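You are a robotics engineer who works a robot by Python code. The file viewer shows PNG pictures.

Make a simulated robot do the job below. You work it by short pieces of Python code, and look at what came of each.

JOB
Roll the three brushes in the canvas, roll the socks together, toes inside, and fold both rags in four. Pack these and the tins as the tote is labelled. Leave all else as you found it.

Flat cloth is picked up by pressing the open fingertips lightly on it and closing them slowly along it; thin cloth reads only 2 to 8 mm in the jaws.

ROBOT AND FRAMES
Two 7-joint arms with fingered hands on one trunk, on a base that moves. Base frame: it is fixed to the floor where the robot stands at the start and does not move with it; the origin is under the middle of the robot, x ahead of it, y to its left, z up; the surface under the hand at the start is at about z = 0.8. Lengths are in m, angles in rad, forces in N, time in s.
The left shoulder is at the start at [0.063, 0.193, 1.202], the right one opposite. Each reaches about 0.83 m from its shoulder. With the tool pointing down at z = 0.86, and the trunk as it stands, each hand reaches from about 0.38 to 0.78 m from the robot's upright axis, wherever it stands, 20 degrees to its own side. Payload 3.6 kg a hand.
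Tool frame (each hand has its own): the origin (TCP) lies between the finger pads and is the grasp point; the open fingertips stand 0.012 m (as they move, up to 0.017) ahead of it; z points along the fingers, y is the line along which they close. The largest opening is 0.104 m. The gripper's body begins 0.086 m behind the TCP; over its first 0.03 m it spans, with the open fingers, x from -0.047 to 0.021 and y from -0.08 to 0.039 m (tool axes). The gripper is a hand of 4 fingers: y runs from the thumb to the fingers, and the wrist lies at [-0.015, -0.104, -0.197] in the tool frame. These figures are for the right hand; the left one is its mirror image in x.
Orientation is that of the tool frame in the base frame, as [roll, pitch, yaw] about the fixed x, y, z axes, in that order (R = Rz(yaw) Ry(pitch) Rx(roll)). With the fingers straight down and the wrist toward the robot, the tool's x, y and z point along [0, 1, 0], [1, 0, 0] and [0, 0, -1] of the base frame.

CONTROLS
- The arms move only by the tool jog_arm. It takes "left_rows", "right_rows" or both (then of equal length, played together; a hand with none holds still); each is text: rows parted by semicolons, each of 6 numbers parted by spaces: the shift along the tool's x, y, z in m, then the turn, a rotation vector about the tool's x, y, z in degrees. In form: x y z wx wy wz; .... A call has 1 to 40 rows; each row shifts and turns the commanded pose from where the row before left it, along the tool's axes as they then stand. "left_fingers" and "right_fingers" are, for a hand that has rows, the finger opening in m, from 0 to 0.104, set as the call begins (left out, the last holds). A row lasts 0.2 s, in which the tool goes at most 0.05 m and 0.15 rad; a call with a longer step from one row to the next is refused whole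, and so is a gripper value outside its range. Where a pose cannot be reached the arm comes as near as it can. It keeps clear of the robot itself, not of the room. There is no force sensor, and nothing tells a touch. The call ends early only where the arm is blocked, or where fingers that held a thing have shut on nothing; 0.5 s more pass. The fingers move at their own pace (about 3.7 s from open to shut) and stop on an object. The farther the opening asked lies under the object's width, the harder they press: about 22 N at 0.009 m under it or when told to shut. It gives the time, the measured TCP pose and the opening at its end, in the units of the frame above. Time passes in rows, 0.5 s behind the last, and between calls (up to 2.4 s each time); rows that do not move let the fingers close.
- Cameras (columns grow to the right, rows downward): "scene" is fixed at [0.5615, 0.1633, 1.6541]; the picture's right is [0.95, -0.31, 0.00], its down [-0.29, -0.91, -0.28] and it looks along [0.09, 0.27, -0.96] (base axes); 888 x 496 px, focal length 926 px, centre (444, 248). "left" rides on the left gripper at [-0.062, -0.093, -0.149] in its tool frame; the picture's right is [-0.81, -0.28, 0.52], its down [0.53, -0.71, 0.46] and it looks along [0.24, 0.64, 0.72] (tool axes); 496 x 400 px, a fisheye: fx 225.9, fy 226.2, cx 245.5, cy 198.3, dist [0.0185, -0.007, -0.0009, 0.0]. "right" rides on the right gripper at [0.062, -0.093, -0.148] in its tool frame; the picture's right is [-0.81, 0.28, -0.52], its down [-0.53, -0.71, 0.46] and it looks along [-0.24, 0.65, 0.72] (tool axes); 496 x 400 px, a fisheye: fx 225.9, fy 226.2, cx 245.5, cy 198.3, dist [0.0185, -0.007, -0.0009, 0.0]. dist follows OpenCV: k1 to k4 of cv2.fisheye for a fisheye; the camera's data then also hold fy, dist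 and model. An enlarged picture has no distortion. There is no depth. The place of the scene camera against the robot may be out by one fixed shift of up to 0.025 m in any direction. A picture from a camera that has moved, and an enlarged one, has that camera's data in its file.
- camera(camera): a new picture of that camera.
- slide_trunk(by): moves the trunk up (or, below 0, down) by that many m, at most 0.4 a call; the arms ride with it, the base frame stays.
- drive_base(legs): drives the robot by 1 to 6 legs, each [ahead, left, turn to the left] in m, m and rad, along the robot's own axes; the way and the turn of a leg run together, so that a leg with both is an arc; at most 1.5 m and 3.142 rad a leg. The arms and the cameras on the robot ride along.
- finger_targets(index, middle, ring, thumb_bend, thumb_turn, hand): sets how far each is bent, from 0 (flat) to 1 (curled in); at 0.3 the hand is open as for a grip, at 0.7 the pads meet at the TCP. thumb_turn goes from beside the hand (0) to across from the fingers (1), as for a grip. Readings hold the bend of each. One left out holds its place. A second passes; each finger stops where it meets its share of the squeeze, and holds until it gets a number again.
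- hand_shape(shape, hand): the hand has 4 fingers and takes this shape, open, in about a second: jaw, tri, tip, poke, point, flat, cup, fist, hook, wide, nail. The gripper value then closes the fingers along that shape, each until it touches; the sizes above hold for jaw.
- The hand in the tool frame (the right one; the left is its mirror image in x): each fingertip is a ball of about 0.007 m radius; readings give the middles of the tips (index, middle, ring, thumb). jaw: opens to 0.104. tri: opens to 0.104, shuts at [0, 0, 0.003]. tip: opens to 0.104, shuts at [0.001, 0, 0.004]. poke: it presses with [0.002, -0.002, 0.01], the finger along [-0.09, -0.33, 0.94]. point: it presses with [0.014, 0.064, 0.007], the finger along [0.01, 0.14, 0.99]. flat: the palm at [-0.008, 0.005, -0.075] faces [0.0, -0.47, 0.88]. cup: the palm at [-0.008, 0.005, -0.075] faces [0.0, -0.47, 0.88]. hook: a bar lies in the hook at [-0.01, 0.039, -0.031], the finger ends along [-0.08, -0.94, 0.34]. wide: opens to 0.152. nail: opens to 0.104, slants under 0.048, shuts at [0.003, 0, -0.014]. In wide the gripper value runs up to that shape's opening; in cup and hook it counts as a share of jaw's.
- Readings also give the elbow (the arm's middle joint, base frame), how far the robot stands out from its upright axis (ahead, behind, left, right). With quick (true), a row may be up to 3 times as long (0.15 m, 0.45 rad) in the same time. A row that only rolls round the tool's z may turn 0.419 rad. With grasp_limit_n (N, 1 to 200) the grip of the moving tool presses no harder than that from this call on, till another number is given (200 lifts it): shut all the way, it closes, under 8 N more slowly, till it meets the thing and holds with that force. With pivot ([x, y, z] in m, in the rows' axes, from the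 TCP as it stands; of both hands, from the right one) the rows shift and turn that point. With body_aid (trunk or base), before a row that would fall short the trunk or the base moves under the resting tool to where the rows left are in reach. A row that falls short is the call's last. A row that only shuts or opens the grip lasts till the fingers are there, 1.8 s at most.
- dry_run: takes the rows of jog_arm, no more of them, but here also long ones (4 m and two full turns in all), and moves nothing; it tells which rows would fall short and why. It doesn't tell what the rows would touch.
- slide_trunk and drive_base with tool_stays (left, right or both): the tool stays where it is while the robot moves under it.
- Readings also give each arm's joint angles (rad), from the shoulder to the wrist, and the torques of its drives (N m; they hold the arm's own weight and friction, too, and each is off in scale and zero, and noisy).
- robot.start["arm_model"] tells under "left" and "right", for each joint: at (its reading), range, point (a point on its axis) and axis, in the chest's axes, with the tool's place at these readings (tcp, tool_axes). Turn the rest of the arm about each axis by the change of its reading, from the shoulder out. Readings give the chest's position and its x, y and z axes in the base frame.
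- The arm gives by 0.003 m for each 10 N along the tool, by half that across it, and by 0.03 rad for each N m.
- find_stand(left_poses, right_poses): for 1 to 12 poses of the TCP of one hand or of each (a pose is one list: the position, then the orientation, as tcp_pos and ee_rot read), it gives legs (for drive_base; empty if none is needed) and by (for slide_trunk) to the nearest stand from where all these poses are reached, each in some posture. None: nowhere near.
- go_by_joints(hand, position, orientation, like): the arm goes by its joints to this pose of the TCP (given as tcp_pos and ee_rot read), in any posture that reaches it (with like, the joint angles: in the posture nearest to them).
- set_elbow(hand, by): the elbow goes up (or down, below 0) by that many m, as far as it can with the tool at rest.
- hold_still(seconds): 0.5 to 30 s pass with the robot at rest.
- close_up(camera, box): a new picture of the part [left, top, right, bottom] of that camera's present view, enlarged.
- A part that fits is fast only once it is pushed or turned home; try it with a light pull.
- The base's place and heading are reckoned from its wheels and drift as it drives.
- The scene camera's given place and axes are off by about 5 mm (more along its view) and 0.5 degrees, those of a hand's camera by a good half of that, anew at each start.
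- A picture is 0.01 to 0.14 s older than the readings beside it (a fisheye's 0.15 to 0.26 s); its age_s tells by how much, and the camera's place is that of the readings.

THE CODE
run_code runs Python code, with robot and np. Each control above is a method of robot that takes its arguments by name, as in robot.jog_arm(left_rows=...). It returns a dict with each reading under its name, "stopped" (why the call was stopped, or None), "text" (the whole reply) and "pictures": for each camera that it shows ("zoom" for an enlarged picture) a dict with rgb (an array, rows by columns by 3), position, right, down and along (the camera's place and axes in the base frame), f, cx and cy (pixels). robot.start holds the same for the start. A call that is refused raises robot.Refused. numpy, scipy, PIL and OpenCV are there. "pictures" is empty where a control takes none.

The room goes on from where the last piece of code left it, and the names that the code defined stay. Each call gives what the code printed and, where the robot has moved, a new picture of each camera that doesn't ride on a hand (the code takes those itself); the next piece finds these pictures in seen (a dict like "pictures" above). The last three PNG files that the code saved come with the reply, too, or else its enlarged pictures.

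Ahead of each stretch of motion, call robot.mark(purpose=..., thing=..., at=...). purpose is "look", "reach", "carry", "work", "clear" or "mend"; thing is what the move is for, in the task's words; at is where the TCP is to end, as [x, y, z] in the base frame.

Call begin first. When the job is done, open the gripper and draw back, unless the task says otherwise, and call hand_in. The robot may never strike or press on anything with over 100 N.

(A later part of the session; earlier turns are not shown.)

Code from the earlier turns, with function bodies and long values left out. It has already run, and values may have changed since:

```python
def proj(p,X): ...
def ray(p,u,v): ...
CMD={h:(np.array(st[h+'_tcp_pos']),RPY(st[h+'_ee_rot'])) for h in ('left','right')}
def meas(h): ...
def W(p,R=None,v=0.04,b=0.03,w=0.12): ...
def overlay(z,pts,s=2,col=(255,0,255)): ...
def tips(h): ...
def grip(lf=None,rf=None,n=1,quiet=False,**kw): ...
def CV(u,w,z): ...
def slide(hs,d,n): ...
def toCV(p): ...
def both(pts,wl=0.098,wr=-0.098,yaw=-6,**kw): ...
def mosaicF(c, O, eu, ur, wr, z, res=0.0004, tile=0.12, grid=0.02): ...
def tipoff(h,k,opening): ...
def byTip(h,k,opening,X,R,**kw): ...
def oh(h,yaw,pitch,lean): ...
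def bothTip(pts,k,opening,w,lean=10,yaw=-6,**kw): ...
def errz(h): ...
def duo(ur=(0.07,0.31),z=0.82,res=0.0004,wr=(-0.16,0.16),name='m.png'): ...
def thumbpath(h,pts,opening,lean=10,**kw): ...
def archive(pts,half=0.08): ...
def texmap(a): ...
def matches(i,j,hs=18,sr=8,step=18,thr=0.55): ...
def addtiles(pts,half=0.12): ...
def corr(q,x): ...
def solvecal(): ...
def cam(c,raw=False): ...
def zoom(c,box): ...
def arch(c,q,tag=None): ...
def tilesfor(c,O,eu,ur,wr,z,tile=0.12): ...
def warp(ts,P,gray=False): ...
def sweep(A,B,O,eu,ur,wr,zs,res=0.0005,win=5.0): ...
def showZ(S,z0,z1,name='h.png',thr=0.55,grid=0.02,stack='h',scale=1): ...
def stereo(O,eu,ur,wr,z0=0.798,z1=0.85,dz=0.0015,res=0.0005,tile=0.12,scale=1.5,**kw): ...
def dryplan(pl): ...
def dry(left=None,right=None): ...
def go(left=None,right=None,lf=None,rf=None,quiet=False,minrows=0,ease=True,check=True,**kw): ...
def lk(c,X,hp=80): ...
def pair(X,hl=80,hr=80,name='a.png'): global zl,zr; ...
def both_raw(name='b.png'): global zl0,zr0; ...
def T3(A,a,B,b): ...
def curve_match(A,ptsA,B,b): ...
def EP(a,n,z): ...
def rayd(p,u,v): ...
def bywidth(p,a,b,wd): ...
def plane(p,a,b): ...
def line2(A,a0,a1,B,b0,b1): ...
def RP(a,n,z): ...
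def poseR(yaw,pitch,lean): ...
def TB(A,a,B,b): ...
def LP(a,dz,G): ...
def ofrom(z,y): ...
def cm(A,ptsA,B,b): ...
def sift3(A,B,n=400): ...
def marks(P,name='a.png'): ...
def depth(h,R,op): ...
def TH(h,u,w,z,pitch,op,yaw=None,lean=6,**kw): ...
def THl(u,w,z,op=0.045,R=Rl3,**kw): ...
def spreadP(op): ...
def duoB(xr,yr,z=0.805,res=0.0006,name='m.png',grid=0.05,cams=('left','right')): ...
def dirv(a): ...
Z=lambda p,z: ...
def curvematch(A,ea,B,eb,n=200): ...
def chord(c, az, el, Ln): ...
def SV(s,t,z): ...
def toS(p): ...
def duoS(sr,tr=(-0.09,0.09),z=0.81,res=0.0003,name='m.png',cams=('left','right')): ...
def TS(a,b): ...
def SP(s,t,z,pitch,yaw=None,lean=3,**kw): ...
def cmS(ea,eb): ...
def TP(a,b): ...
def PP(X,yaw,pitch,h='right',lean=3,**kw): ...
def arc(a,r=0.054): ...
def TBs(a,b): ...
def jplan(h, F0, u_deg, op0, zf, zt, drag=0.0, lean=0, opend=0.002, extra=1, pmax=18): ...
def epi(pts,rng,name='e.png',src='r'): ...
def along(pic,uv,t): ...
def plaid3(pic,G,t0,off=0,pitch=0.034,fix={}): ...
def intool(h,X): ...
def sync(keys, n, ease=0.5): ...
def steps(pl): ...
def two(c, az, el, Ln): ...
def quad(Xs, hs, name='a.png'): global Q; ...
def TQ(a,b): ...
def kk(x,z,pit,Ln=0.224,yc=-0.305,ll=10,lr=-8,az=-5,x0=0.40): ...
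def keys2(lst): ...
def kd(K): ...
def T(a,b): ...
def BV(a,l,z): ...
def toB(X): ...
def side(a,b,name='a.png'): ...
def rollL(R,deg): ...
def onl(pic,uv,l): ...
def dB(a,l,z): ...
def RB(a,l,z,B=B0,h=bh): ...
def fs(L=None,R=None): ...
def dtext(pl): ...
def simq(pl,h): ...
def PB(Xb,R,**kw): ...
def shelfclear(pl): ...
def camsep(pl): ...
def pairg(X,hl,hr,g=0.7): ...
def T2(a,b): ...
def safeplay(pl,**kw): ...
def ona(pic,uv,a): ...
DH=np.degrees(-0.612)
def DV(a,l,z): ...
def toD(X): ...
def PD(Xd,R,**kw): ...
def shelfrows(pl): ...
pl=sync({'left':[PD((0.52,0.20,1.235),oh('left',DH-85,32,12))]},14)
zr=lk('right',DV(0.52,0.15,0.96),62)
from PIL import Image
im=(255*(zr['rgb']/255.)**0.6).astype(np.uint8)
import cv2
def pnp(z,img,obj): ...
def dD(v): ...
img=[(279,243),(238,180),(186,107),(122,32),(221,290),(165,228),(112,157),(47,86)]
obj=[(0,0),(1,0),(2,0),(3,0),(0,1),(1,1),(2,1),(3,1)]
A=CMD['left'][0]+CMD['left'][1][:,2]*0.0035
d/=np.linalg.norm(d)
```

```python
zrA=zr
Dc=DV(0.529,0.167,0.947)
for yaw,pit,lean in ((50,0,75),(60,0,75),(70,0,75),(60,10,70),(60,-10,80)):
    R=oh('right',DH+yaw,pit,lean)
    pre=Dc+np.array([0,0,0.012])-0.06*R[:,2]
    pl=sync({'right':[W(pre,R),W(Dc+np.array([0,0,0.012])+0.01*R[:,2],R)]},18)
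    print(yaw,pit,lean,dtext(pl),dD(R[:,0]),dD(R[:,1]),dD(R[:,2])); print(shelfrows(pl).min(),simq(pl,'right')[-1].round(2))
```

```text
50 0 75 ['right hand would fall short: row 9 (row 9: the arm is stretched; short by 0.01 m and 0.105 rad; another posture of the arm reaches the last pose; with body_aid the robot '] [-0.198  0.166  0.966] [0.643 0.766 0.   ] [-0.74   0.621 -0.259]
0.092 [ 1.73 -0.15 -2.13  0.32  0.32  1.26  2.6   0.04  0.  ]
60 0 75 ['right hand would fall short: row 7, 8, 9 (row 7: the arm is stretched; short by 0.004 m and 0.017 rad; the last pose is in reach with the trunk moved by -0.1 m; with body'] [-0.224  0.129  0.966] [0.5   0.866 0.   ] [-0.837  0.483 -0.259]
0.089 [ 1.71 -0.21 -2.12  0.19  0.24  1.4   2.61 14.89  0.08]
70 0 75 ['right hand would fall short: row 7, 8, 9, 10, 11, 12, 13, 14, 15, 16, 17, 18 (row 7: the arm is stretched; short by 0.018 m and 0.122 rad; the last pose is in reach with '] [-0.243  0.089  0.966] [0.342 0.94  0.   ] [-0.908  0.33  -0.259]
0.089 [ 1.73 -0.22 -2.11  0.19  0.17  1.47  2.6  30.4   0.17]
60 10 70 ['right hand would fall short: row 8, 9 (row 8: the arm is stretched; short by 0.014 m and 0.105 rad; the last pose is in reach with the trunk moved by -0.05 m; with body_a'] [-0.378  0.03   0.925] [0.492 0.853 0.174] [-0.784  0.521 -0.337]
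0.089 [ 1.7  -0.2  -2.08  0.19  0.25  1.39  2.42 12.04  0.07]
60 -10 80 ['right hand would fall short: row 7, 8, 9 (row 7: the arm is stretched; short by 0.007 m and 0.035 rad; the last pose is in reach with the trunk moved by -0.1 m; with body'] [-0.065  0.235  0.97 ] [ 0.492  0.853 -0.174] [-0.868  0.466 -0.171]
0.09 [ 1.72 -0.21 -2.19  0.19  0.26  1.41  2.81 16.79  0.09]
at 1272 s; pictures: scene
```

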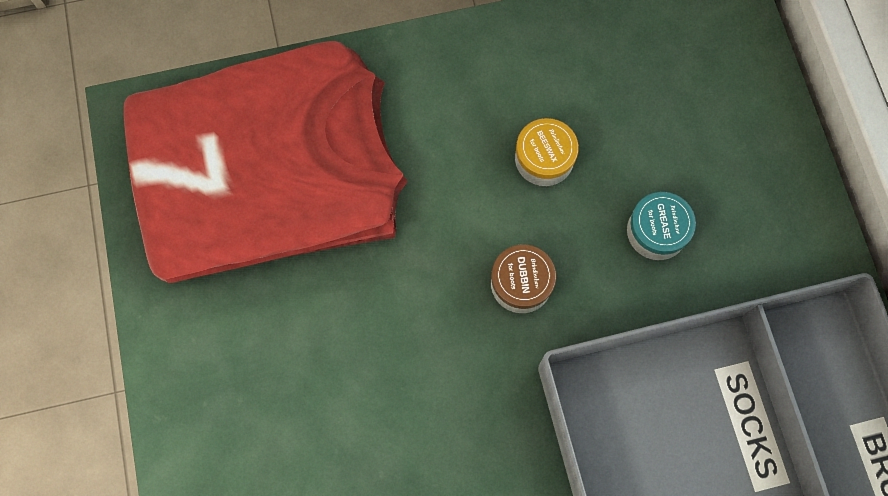

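```python
pA,RA=CMD['left']
def moved(X,p1,R1,p0=pA,R0=RA): return p1+R1@R0.T@(X-p0)
for (la,ll,lz,ly) in ((0.43,0.17,1.27,-100),(0.42,0.15,1.27,-105),(0.44,0.15,1.26,-95),(0.40,0.17,1.28,-100)):
    wl=PD((la,ll,lz),oh('left',DH+ly,32,12))
    D2=moved(Dc,wl['p'],wl['R'])
    R=oh('right',DH+50,0,78)
    pre=D2+np.array([0,0,0.012])-0.06*R[:,2]
    pl=sync({'left':[wl,wl],'right':[W(pre,R),W(D2+np.array([0,0,0.012])+0.01*R[:,2],R)]},20)
    print((la,ll,lz,ly),toD(D2),dtext(pl)); print(shelfrows(pl).min(),simq(pl,'right')[-1].round(2),simq(pl,'left')[-1].round(2))
print(robot.start['arm_model']['left'])
```

```text
(0.43, 0.17, 1.27, -100) [0.4302 0.1358 0.982 ] ['every row is in reach']
0.101 [ 1.93  0.32 -2.07  1.4   0.37  0.74  2.4   0.    0.  ] [ 1.82  0.72 -0.53  1.31  2.42 -1.87 -0.62  0.    0.  ]
(0.42, 0.15, 1.27, -105) [0.4172 0.1159 0.982 ] ['every row is in reach']
0.096 [ 1.94  0.4  -2.07  1.5   0.36  0.72  2.38  0.    0.  ] [ 1.82  0.67 -0.54  1.33  2.45 -1.87 -0.61  0.    0.  ]
(0.44, 0.15, 1.26, -95) [0.4431 0.1159 0.972 ] ['every row is in reach']
0.089 [ 1.91  0.34 -2.08  1.34  0.34  0.81  2.41  0.    0.  ] [ 1.78  0.73 -0.53  1.38  2.36 -1.75 -0.59  0.    0.  ]
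(0.4, 0.17, 1.28, -100) [0.4002 0.1358 0.992 ] ['every row is in reach']
0.111 [ 1.95  0.38 -2.06  1.57  0.39  0.64  2.36  0.    0.  ] [ 1.79  0.78 -0.49  1.44  2.48 -1.81 -0.54  0.    0.  ]
{'at': [0.50143, 0.94998, 0.44907, 2.15025, 1.02625, -1.66679, 0.23562], 'range': [[-1.15192, 2.96706], [-0.40143, 2.56563], [-2.56563, 2.56563], [0.03491, 2.51327], [-2.86234, 2.86234], [-2.00713, 2.00713], [-3.00197, 3.00197]], 'point': [[0.02, 0.1246, 0.0], [0.02, 0.1926, 0.0], [0.0462, 0.2687, -0.0477], [0.1253, 0.4538, -0.1375], [0.1758, 0.4561, -0.0551], [0.2474, 0.4102, 0.1213], [0.2961, 0.4101, 0.0957]], 'axis': [[0.0, -1.0, 0.0], [0.8769, 0.0, 0.4807], [-0.2796, -0.8134, 0.5101], [0.7329, -0.524, -0.4339], [-0.3659, 0.2341, -0.9007], [-0.1111, -0.9719, -0.2075], [-0.8847, 0.0015, 0.4662]], 'slides': [False, False, False, False, False, False, False], 'tcp': [0.4259, 0.3949, -0.0127], 'tool_axes': [[0.0023, 1.0, 0.001], [0.9048, -0.0025, 0.4259], [0.4259, -0.0001, -0.9048]]}
at 1272 s; pictures: scene
```

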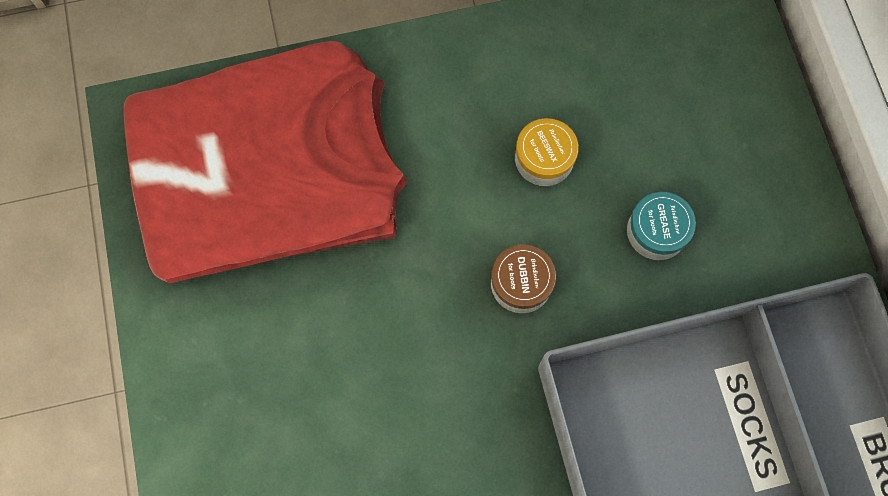

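```python
wl=PD((0.41,0.19,1.28),oh('left',DH-100,32,12))
D2=moved(Dc,wl['p'],wl['R']); print(toD(D2))
Rg=oh('right',DH+52,0,78)
pre=D2+np.array([0,0,0.010])-0.065*Rg[:,2]
wlm=PD((0.44,0.193,1.268),oh('left',DH-96,32,12))
pl=sync({'left':[wlm,wl],'right':[PD((0.47,0.05,0.99),oh('right',DH+32,5,70)),W(pre,Rg)]},16)
print(shelfrows(pl).min())
robot.mark(purpose='mend',thing='blue rag',at=list(map(float,pre)))
safeplay(pl,rf=0.036)
def one(c,X,hp,g=0.6,name='a.png'):
    z=lk(c,X,hp); im=(255*(z['rgb']/255.)**g).astype(np.uint8)
    Image.fromarray(im).resize((992,992),Image.LANCZOS).save(name); return z
zr=one('right',D2,62)
```

```text
[0.4102 0.1558 0.992 ]
0.099
left: p=[ 0.4126 -0.4991  1.2827] err=[-0.3  0.9 -0.2]mm 0.1deg open=0.0 q=[ 1.82  0.78 -0.5   1.35  2.48 -1.88 -0.58]
right: p=[ 0.4098 -0.5893  1.0165] err=[-0.3  0.3  1. ]mm 0.2deg open=0.0365 q=[ 1.98  0.3  -2.09  1.24  0.34  0.93  2.5 ]
t 1275.2 stopped None chest [0.0025, -0.4497, 1.2099] base [-0.0336, -0.4207, -0.612]
at 1276 s; pictures: scene, a.png
```

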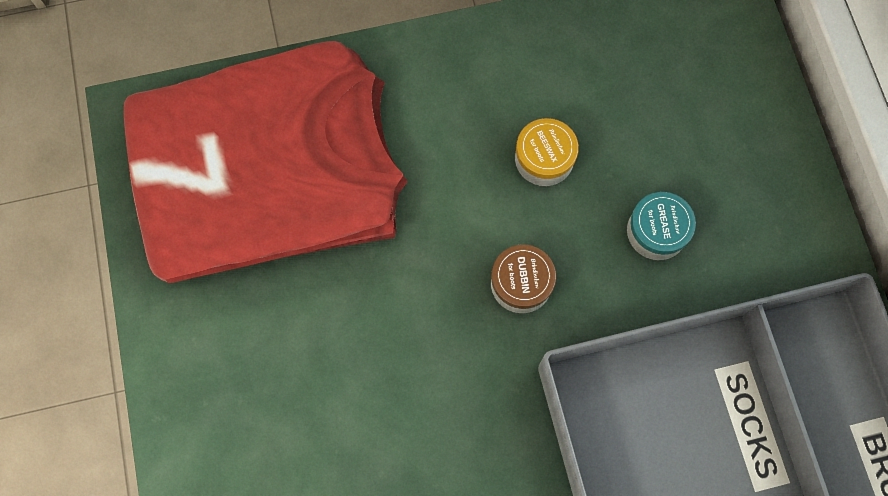

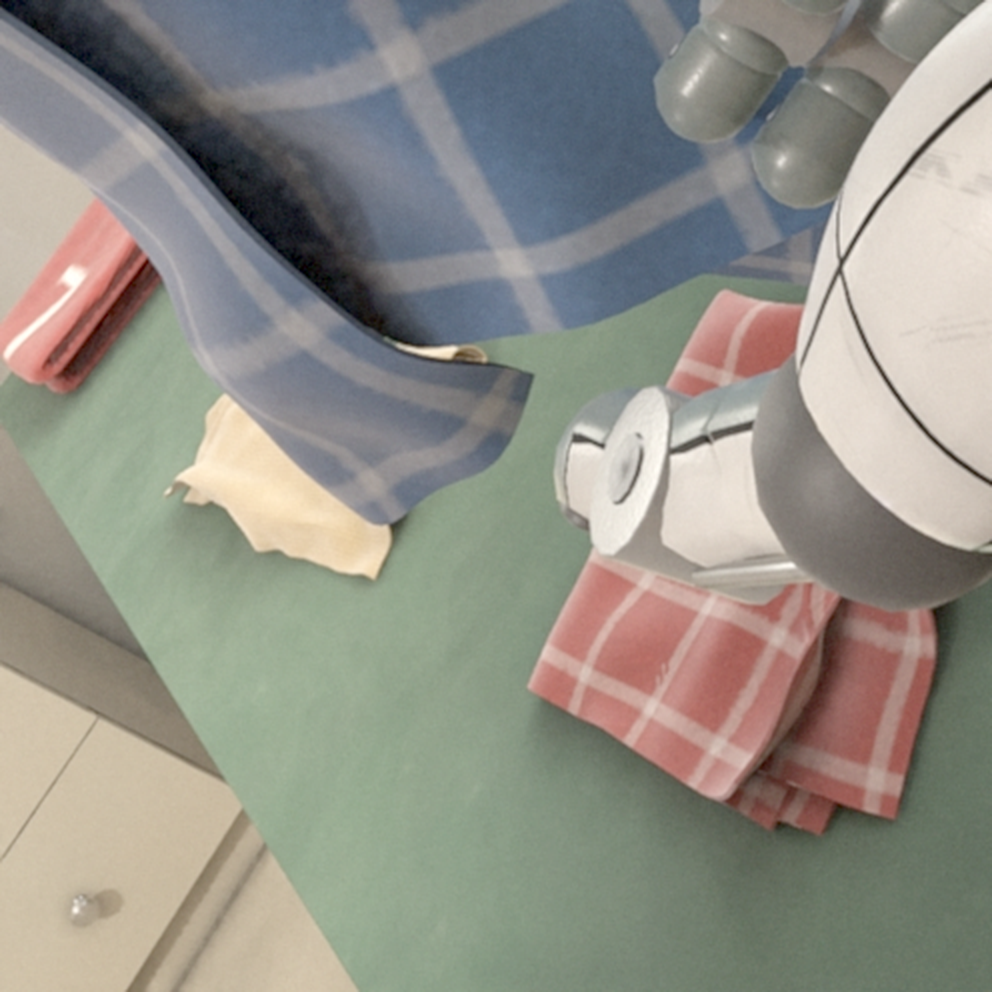

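```python
p1,R1=CMD['left']
def movedcam(z,p1,R1,p0,R0):
    M=R1@R0.T; z2=dict(z); z2['position']=p1+M@(np.array(z['position'])-p0)
    for k in ('right','down','along'): z2[k]=M@np.array(z[k])
    return z2
zA=movedcam(zrA,p1,R1,pA,RA)
def tri2(za,a,zb,b):
    d1=ray(za,*a); d2=ray(zb,*b); d1=d1/np.linalg.norm(d1); d2=d2/np.linalg.norm(d2)
    t=np.linalg.lstsq(np.c_[d1,-d2],np.array(zb['position'])-np.array(za['position']),rcond=None)[0]
    X1=za['position']+t[0]*d1; X2=zb['position']+t[1]*d2
    return (X1+X2)/2,np.linalg.norm(X1-X2)
for nm,a,b in (('corner',(284,256),(533,375)),('x00',(279,243),(497,398)),('x10',(238,180),(302,322)),('x20',(186,107),(140,140)),('x01',(221,290),(372,483))):
    X,e=tri2(zA,a,zr,(b[0]/2,b[1]/2)); print(nm,toD(X),round(e,4),np.round(intool('right',X),4))
print(tips('right'))
```

```text
corner [0.4133 0.1664 0.9897] 0.0056 [-0.0112  0.0103  0.0715]
x00 [0.4102 0.1596 0.9972] 0.002 [-0.0042  0.003   0.0683]
x10 [0.4059 0.1528 1.0328] 0.001 [ 0.0305 -0.005   0.0601]
x20 [0.4113 0.1595 1.0669] 0.0004 [0.0638 0.0036 0.0529]
x01 [0.3802 0.1704 0.9969] 0.0004 [ 0.0018 -0.0069  0.098 ]
[[ 0.43243467 -0.57718232  1.02236971]
 [ 0.43319479 -0.58050339  1.00448445]
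 [ 0.43632718 -0.58754676  0.99016666]
 [ 0.38341447 -0.59430236  1.01650934]]
at 1276 s; pictures: none, as the robot has not moved
```

```python
for nm,a,b in (('b0',(305,163),(512,255)),('b1',(365,143),(727,178)),('b2',(283,88),(403,55)),('e0',(311,191),(545,330))):
    X,e=tri2(zA,a,zr,(b[0]/2,b[1]/2)); print(nm,toD(X),round(e,4),np.round(intool('right',X),4))
```

```text
b0 [0.4359 0.1451 1.0203] 0.0016 [0.0124 0.0074 0.0349]
b1 [0.4665 0.135  1.0103] 0.0028 [-0.0038  0.0183  0.0074]
b2 [0.449  0.1446 1.0523] 0.0016 [0.0414 0.015  0.0179]
e0 [0.4299 0.1452 1.0086] 0.0007 [0.0018 0.0038 0.042 ]
at 1276 s; pictures: none, as the robot has not moved
```

```python
for nm,a,b in (('b0',(305,163),(727,178)),('b0e',(311,191),(770,245)),('bm',(245,180),(512,255))):
    X,e=tri2(zA,a,zr,(b[0]/2,b[1]/2)); print(nm,toD(X),round(e,4),np.round(intool('right',X),4))
img=[(512/2,255/2),(727/2,178/2),(403/2,55/2),(545/2,330/2),(770/2,245/2),(215/2,100/2)]
obj=[(0,0),(1,0),(0,1),(0,-0.42),(1,-0.42),(-1,1)]
for O,R,e in pnp(zr,img[:5],obj[:5]): print(np.round(intool('right',O),4),np.round(CMD['right'][1].T@R,2).T.tolist(),e)
```

```text
b0 [0.46   0.1642 1.0036] 0.0144 [-0.0055  0.0373  0.0313]
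b0e [0.4558 0.166  0.9896] 0.0161 [-0.0183  0.0361  0.0386]
bm [0.4271 0.1699 1.0168] 0.0136 [0.0135 0.0215 0.0574]
[0.0113 0.0122 0.0434] [[-0.54, 0.45, -0.72], [0.84, 0.24, -0.48], [-0.04, -0.86, -0.51]] 2.583314001813872
[0.0162 0.005  0.0292] [[-0.68, 0.7, -0.21], [0.63, 0.71, 0.32], [0.37, 0.08, -0.92]] 4.123846724073984
at 1276 s; pictures: none, as the robot has not moved
```

```python
pr,Rr=CMD['right']
Xp=pr+Rr@np.array([0.003,0.001,0.078]); print(toD(Xp))
Rg=oh('right',DH+45,0,100)
tcp=Xp-0.0035*Rg[:,2]
w1=W(tcp-0.07*Rg[:,2]+np.array([0,0,-0.008])-0.008*Rg[:,1],oh('right',DH+47,0,92))
w2=W(tcp-0.022*Rg[:,2]+np.array([0,0,-0.012]),Rg)
pl=sync({'right':[w1,w2]},10)
print(dtext(pl),shelfrows(pl).min())
robot.mark(purpose='mend',thing='blue rag',at=list(map(float,tcp)))
safeplay(pl,rf=0.03)
zrB=zr
zr=one('right',Xp,45)
```

```text
[0.4003 0.1648 1.0022]
['every row is in reach'] 0.122
left: p=[ 0.4124 -0.4993  1.2829] err=[-0.5  0.7 -0. ]mm 0.1deg open=0.0 q=[ 1.82  0.78 -0.5   1.35  2.48 -1.88 -0.58]
right: p=[ 0.3932 -0.5407  0.987 ] err=[ 0.2 -0.2  1.2]mm 0.4deg open=0.0296 q=[ 1.66  0.33 -1.92  1.32  0.53  0.87  2.35]
t 1278.0 stopped None chest [0.0023, -0.4499, 1.2099] base [-0.0336, -0.4207, -0.612]
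at 1278 s; pictures: scene, a.png
```

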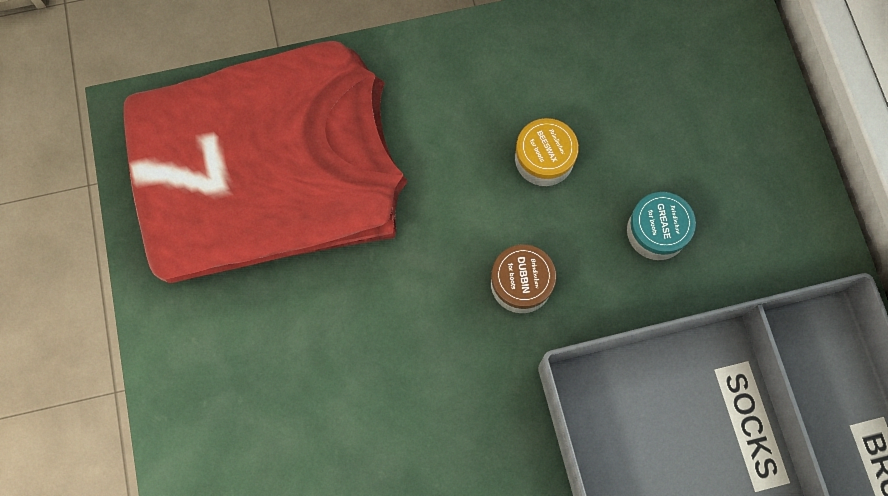

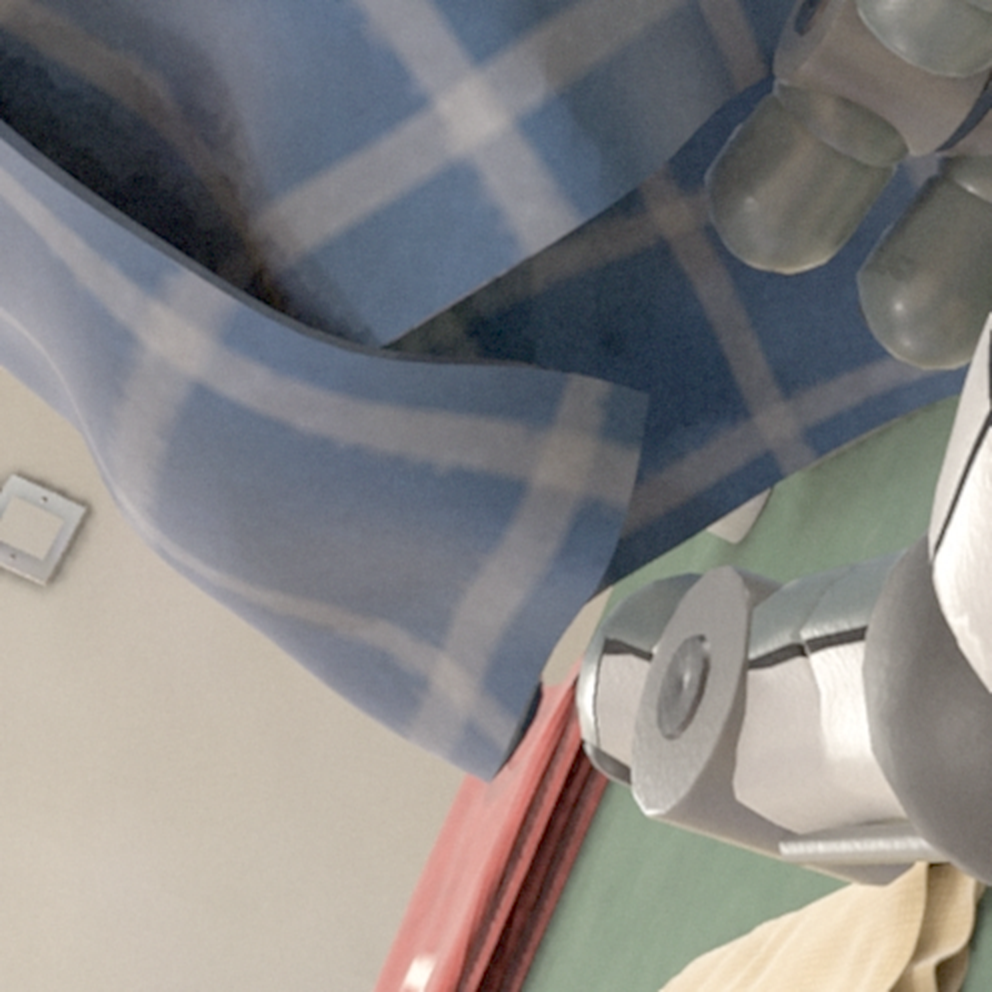

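```python
for nm,a,b in (('corner',(533,375),(648,395)),('x00',(497,398),(565,462)),('x10',(302,322),(178,335)),('x01',(372,483),(455,678)),('b0',(512,255),(475,112)),('e0',(545,330),(552,242))):
    X,e=tri2(zrB,(a[0]/2,a[1]/2),zr,(b[0]/2,b[1]/2)); print(nm,toD(X),round(e,4),np.round(intool('right',X),4))
img=[(565/2,462/2),(178/2,335/2),(455/2,678/2),(648/2,395/2)]
print(np.round(intool('right',Xp),4), np.ravel(proj(zr,Xp))*2)
for k in (0.16,0.17,0.18,0.19,0.2,0.21):
    d=ray(zr,565/2,462/2); d=d/np.linalg.norm(d); print(k,np.round(intool('right',zr['position']+k*d),4))
```

```text
corner [0.4131 0.1644 0.9946] 0.0034 [0.0059 0.0088 0.0171]
x00 [0.4069 0.1605 0.9985] 0.006 [0.0095 0.0016 0.0193]
x10 [0.4033 0.1542 1.0333] 0.0038 [ 0.0441 -0.0054  0.0235]
x01 [0.3794 0.1698 0.9977] 0.0023 [ 0.0042 -0.0112  0.0448]
b0 [0.4322 0.1495 1.0198] 0.0044 [ 0.0349  0.0118 -0.0022]
e0 [0.4269 0.1457 1.0095] 0.0058 [ 0.0246  0.0053 -0.003 ]
[ 0.0118 -0.      0.0276] [520.40285605 469.26243726]
0.16 [ 0.0223 -0.0213 -0.0162]
0.17 [ 0.0195 -0.0166 -0.0078]
0.18 [ 0.0168 -0.012   0.0007]
0.19 [ 0.0141 -0.0073  0.0091]
0.2 [ 0.0114 -0.0027  0.0175]
0.21 [0.0087 0.002  0.026 ]
at 1278 s; pictures: none, as the robot has not moved
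```

```python
pr,Rr=CMD['right']
tcp=pr+Rr@np.array([0.0135,-0.001,0.028])
pl=sync({'right':[W(pr+Rr@np.array([0.004,0.0,0.018]),Rr),W(tcp,Rr)]},4)
robot.mark(purpose='mend',thing='blue rag',at=list(map(float,tcp)))
safeplay(pl,quiet=True)
grip(rf=0.0,grasp_limit_n=15)
zr=one('right',tcp,60)
```

```text
left: p=[ 0.4125 -0.4993  1.2828] err=[-0.4  0.7 -0.1]mm 0.1deg open=0.0 q=[ 1.82  0.78 -0.5   1.35  2.48 -1.88 -0.58]
right: p=[ 0.3881 -0.5159  1.005 ] err=[ 0.4 -0.1  1. ]mm 0.4deg open=0.0 q=[ 1.67  0.34 -1.89  1.43  0.55  0.76  2.32]
t 1282.2 stopped None chest [0.0024, -0.4499, 1.2099] base [-0.0336, -0.4207, -0.612]
at 1283 s; pictures: scene, a.png
```

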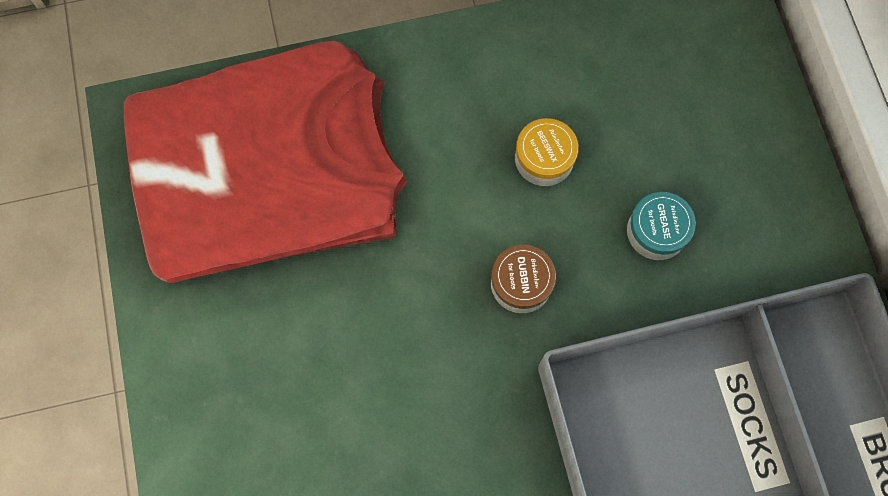

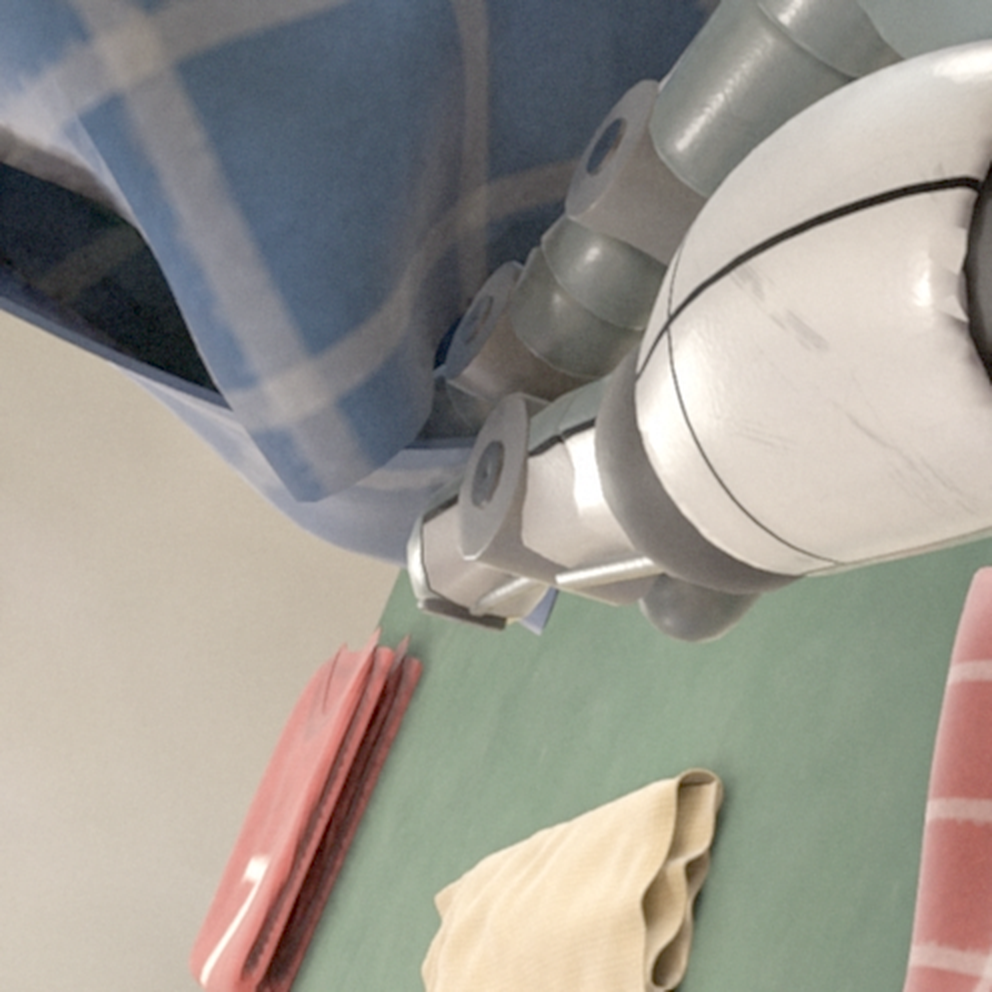

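```python
L=[PD((0.43,0.19,1.26),oh('left',DH-70,30,22)),PD((0.45,0.19,1.21),oh('left',DH-35,27,38)),PD((0.465,0.19,1.13),oh('left',DH-3,20,50))]
R=[PD((0.43,0.06,1.035),oh('right',DH+30,5,75)),PD((0.45,-0.035,1.085),oh('right',DH+15,12,48)),PD((0.465,-0.08,1.13),oh('right',DH,20,22))]
pl=sync({'left':L,'right':R},24)
print(dtext(pl),shelfrows(pl).min()); steps(pl); print(simq(pl,'left')[-1].round(2),simq(pl,'right')[-1].round(2))
robot.mark(purpose='mend',thing='blue rag',at=list(map(float,R[-1]['p'])))
if shelfrows(pl).min()>0.095: safeplay(pl)
both_raw()
```

```text
['every row is in reach'] 0.129
left max step 0.0105 max rot 0.086
right max step 0.0191 max rot 0.094
dist [0.279 0.278 0.276 0.274 0.272 0.269 0.267 0.265 0.264 0.263 0.261 0.261 0.261 0.262 0.262 0.262 0.263 0.264 0.266 0.268 0.27  0.271 0.273 0.274]
[ 0.99  1.65 -0.58  2.22  2.13 -0.26  0.3   0.01  0.  ] [ 2.96  0.87 -2.34  2.48  0.74 -0.85  2.09  0.    0.  ]
left: p=[ 0.4559 -0.5294  1.1326] err=[-1.3  0.3  0.5]mm 0.3deg open=0.0 q=[ 1.04  1.65 -0.62  2.22  2.14 -0.26  0.29]
right: p=[ 0.299  -0.7542  1.1339] err=[-0.4 -0.4  0.9]mm 0.3deg open=0.0 q=[ 2.74  0.97 -2.09  2.48  0.8  -0.98  1.92]
t 1291.8 stopped None chest [0.0026, -0.4502, 1.2087] base [-0.0336, -0.4207, -0.612]
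at 1292 s; pictures: scene, b.png
```

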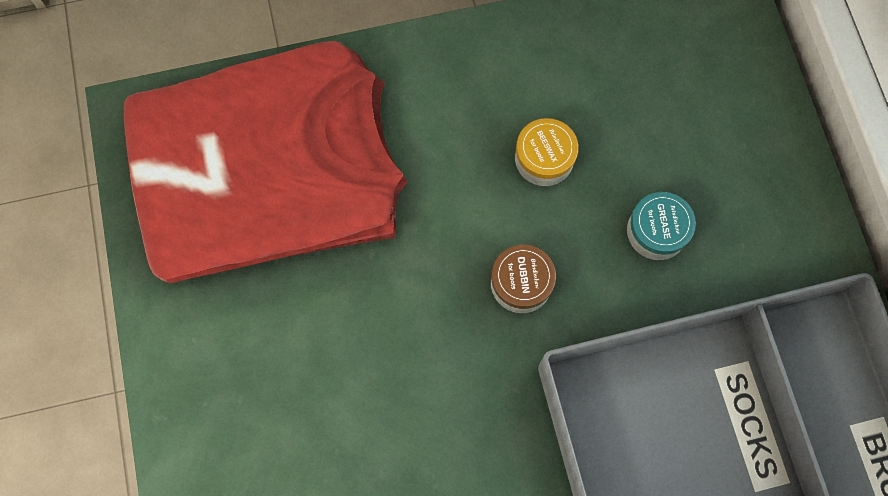

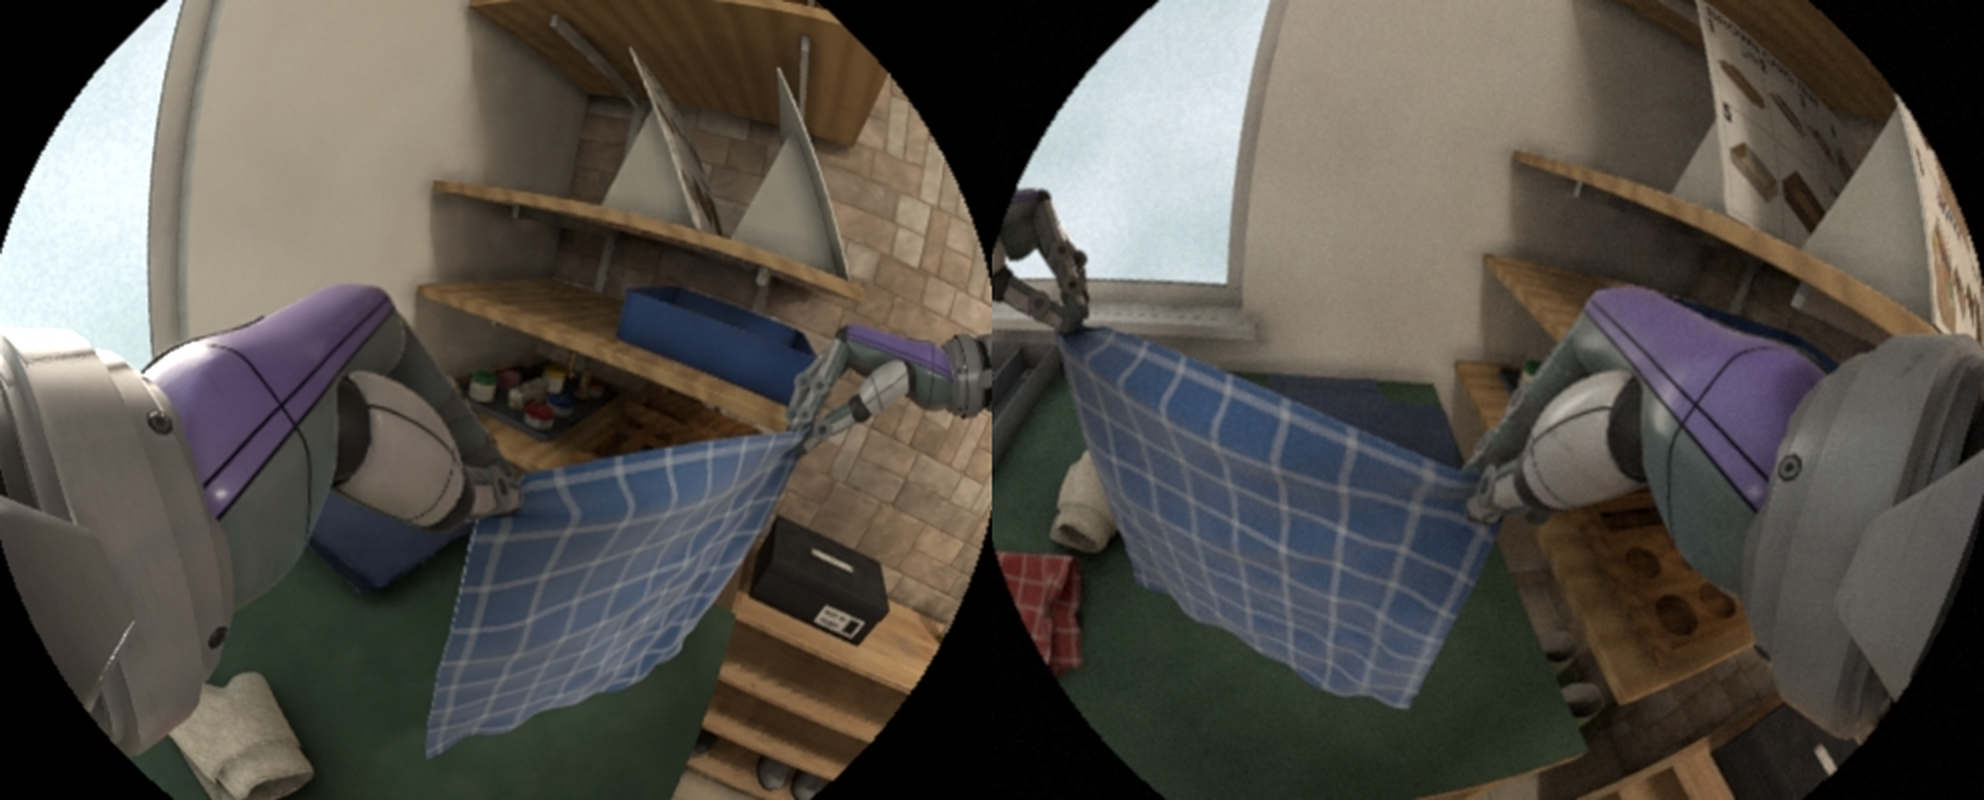

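```python
zl=cam('left'); zr=cam('right'); o=992
pairg(DV(0.465,0.055,0.95),105,115,0.6)
```

```text
right pic starts at col 992 (992, 992, 3) (992, 992, 3)
at 1294 s; pictures: a.png
```

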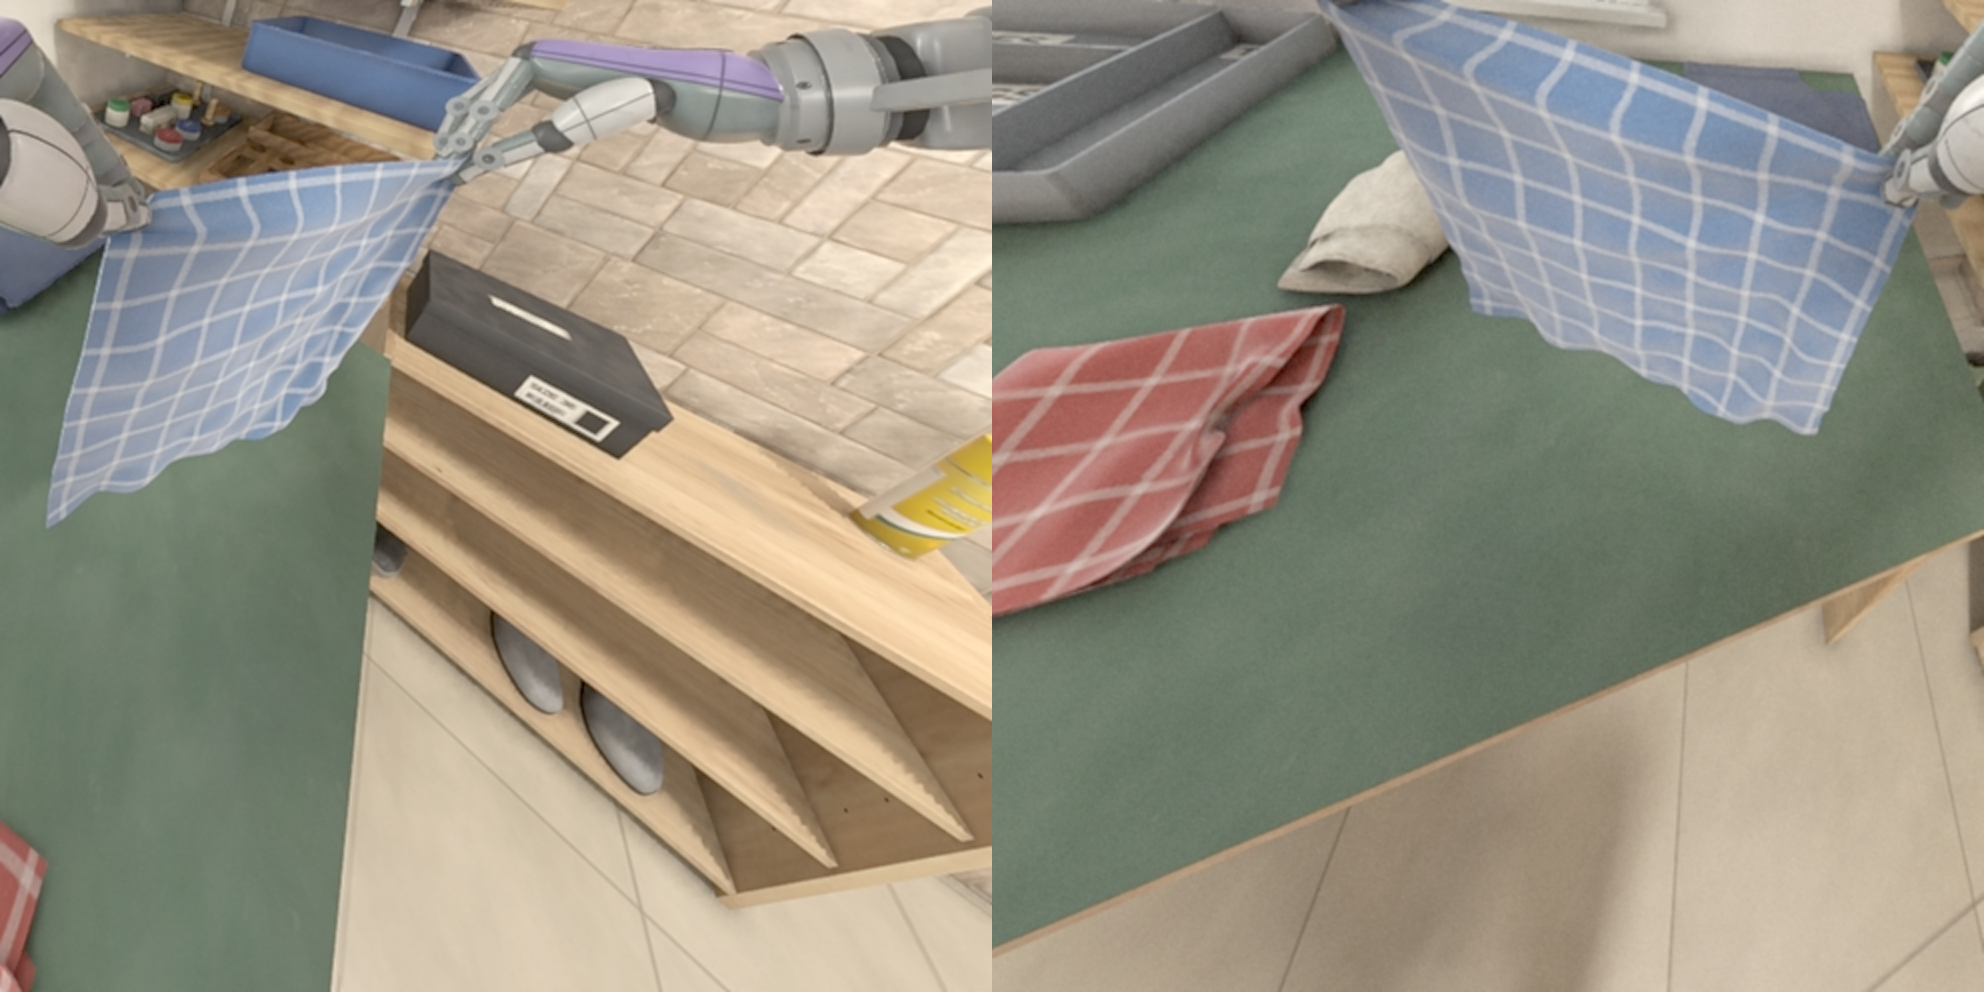

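```python
for nm,a,b in (('BL',(47,528),(1471,310)),('BR',(326,385),(1817,433)),('TLtip',(105,238),(1322,0))):
    X,e=TBs(a,b); print(nm,toD(X),np.round(e,4))
def two(al,z,pit=20,ll=50,lr=22,lL=0.19,lR=-0.083,yl=-3,yr=0,da=0):
    return PD((al,lL,z),oh('left',DH+yl,pit,ll)),PD((al+da,lR,z),oh('right',DH+yr,pit,lr))
ks=[two(0.475,1.085),two(0.51,1.055),two(0.56,1.01),two(0.61,0.965,15),two(0.645,0.935,10)]
pl=sync({'left':[k[0] for k in ks],'right':[k[1] for k in ks]},22)
print(dtext(pl),shelfrows(pl)); steps(pl); print(simq(pl,'left')[-1].round(2),simq(pl,'right')[-1].round(2))
```

```text
BL [0.4591 0.1983 0.8543] [0.0003 0.0003]
BR [ 0.4629 -0.0911  0.8678] [0.0026 0.0026]
TLtip [0.4559 0.2018 1.1186] [0.0001 0.0001]
['every row is in reach'] [0.205 0.206 0.208 0.21  0.212 0.205 0.199 0.191 0.184 0.174 0.164 0.154 0.145 0.136 0.129 0.124 0.119 0.116 0.115 0.112 0.108 0.106]
left max step 0.0208 max rot 0.024
right max step 0.0208 max rot 0.024
dist [0.274 0.275 0.275 0.276 0.277 0.277 0.278 0.277 0.277 0.277 0.277 0.277 0.277 0.277 0.277 0.277 0.277 0.277 0.277 0.277 0.277 0.277]
[ 1.26  0.82 -0.83  1.24  1.98 -0.64 -0.07  0.    0.  ] [ 2.24  0.57 -2.27  1.6   0.61 -0.42  1.96  0.    0.  ]
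at 1294 s; pictures: scene
```

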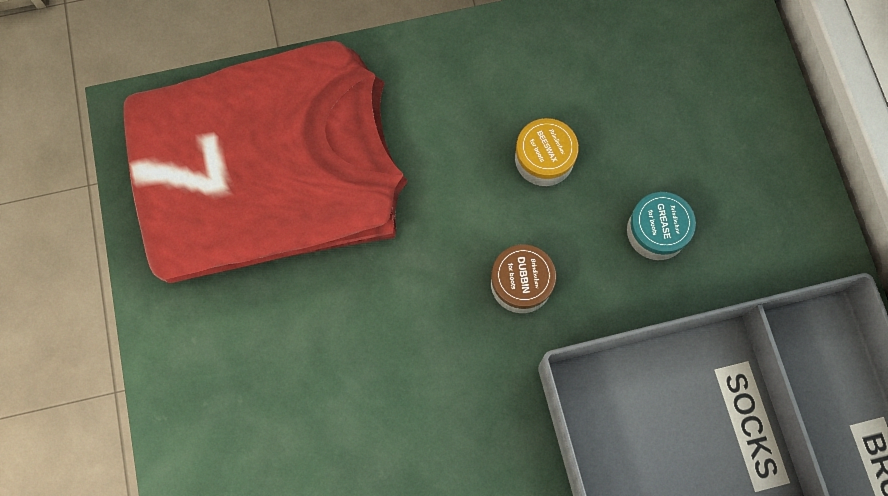

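```python
def two(al,z,pit=20,ll=50,lr=22,lL=0.19,lR=-0.083,yl=-3,yr=0,da=0,dz=-0.005):
    return PD((al,lL,z),oh('left',DH+yl,pit,ll)),PD((al+da,lR,z+dz),oh('right',DH+yr,pit,lr))
ks=[two(0.472,1.088),two(0.505,1.056),two(0.552,1.005),two(0.60,0.955,15),two(0.638,0.915,10)]
pl=sync({'left':[k[0] for k in ks],'right':[k[1] for k in ks]},22)
print(shelfrows(pl).min())
robot.mark(purpose='work',thing='blue rag',at=list(map(float,ks[-1][1]['p'])))
if shelfrows(pl).min()>0.095: safeplay(pl)
pairg(DV(0.54,0.055,0.83),115,115,0.6)
```

```text
0.098
left: p=[ 0.5987 -0.6296  0.9173] err=[-0.4 -0.2  0.1]mm 0.3deg open=0.0 q=[ 1.2   0.81 -0.79  1.23  1.98 -0.64 -0.12]
right: p=[ 0.4401 -0.8561  0.9132] err=[ 0.4 -0.2  0. ]mm 0.3deg open=0.0 q=[ 2.14  0.6  -2.19  1.6   0.52 -0.46  1.96]
t 1298.8 stopped None chest [0.0027, -0.4502, 1.2089] base [-0.0336, -0.4207, -0.612]
right pic starts at col 992 (992, 992, 3) (992, 992, 3)
at 1299 s; pictures: scene, a.png
```

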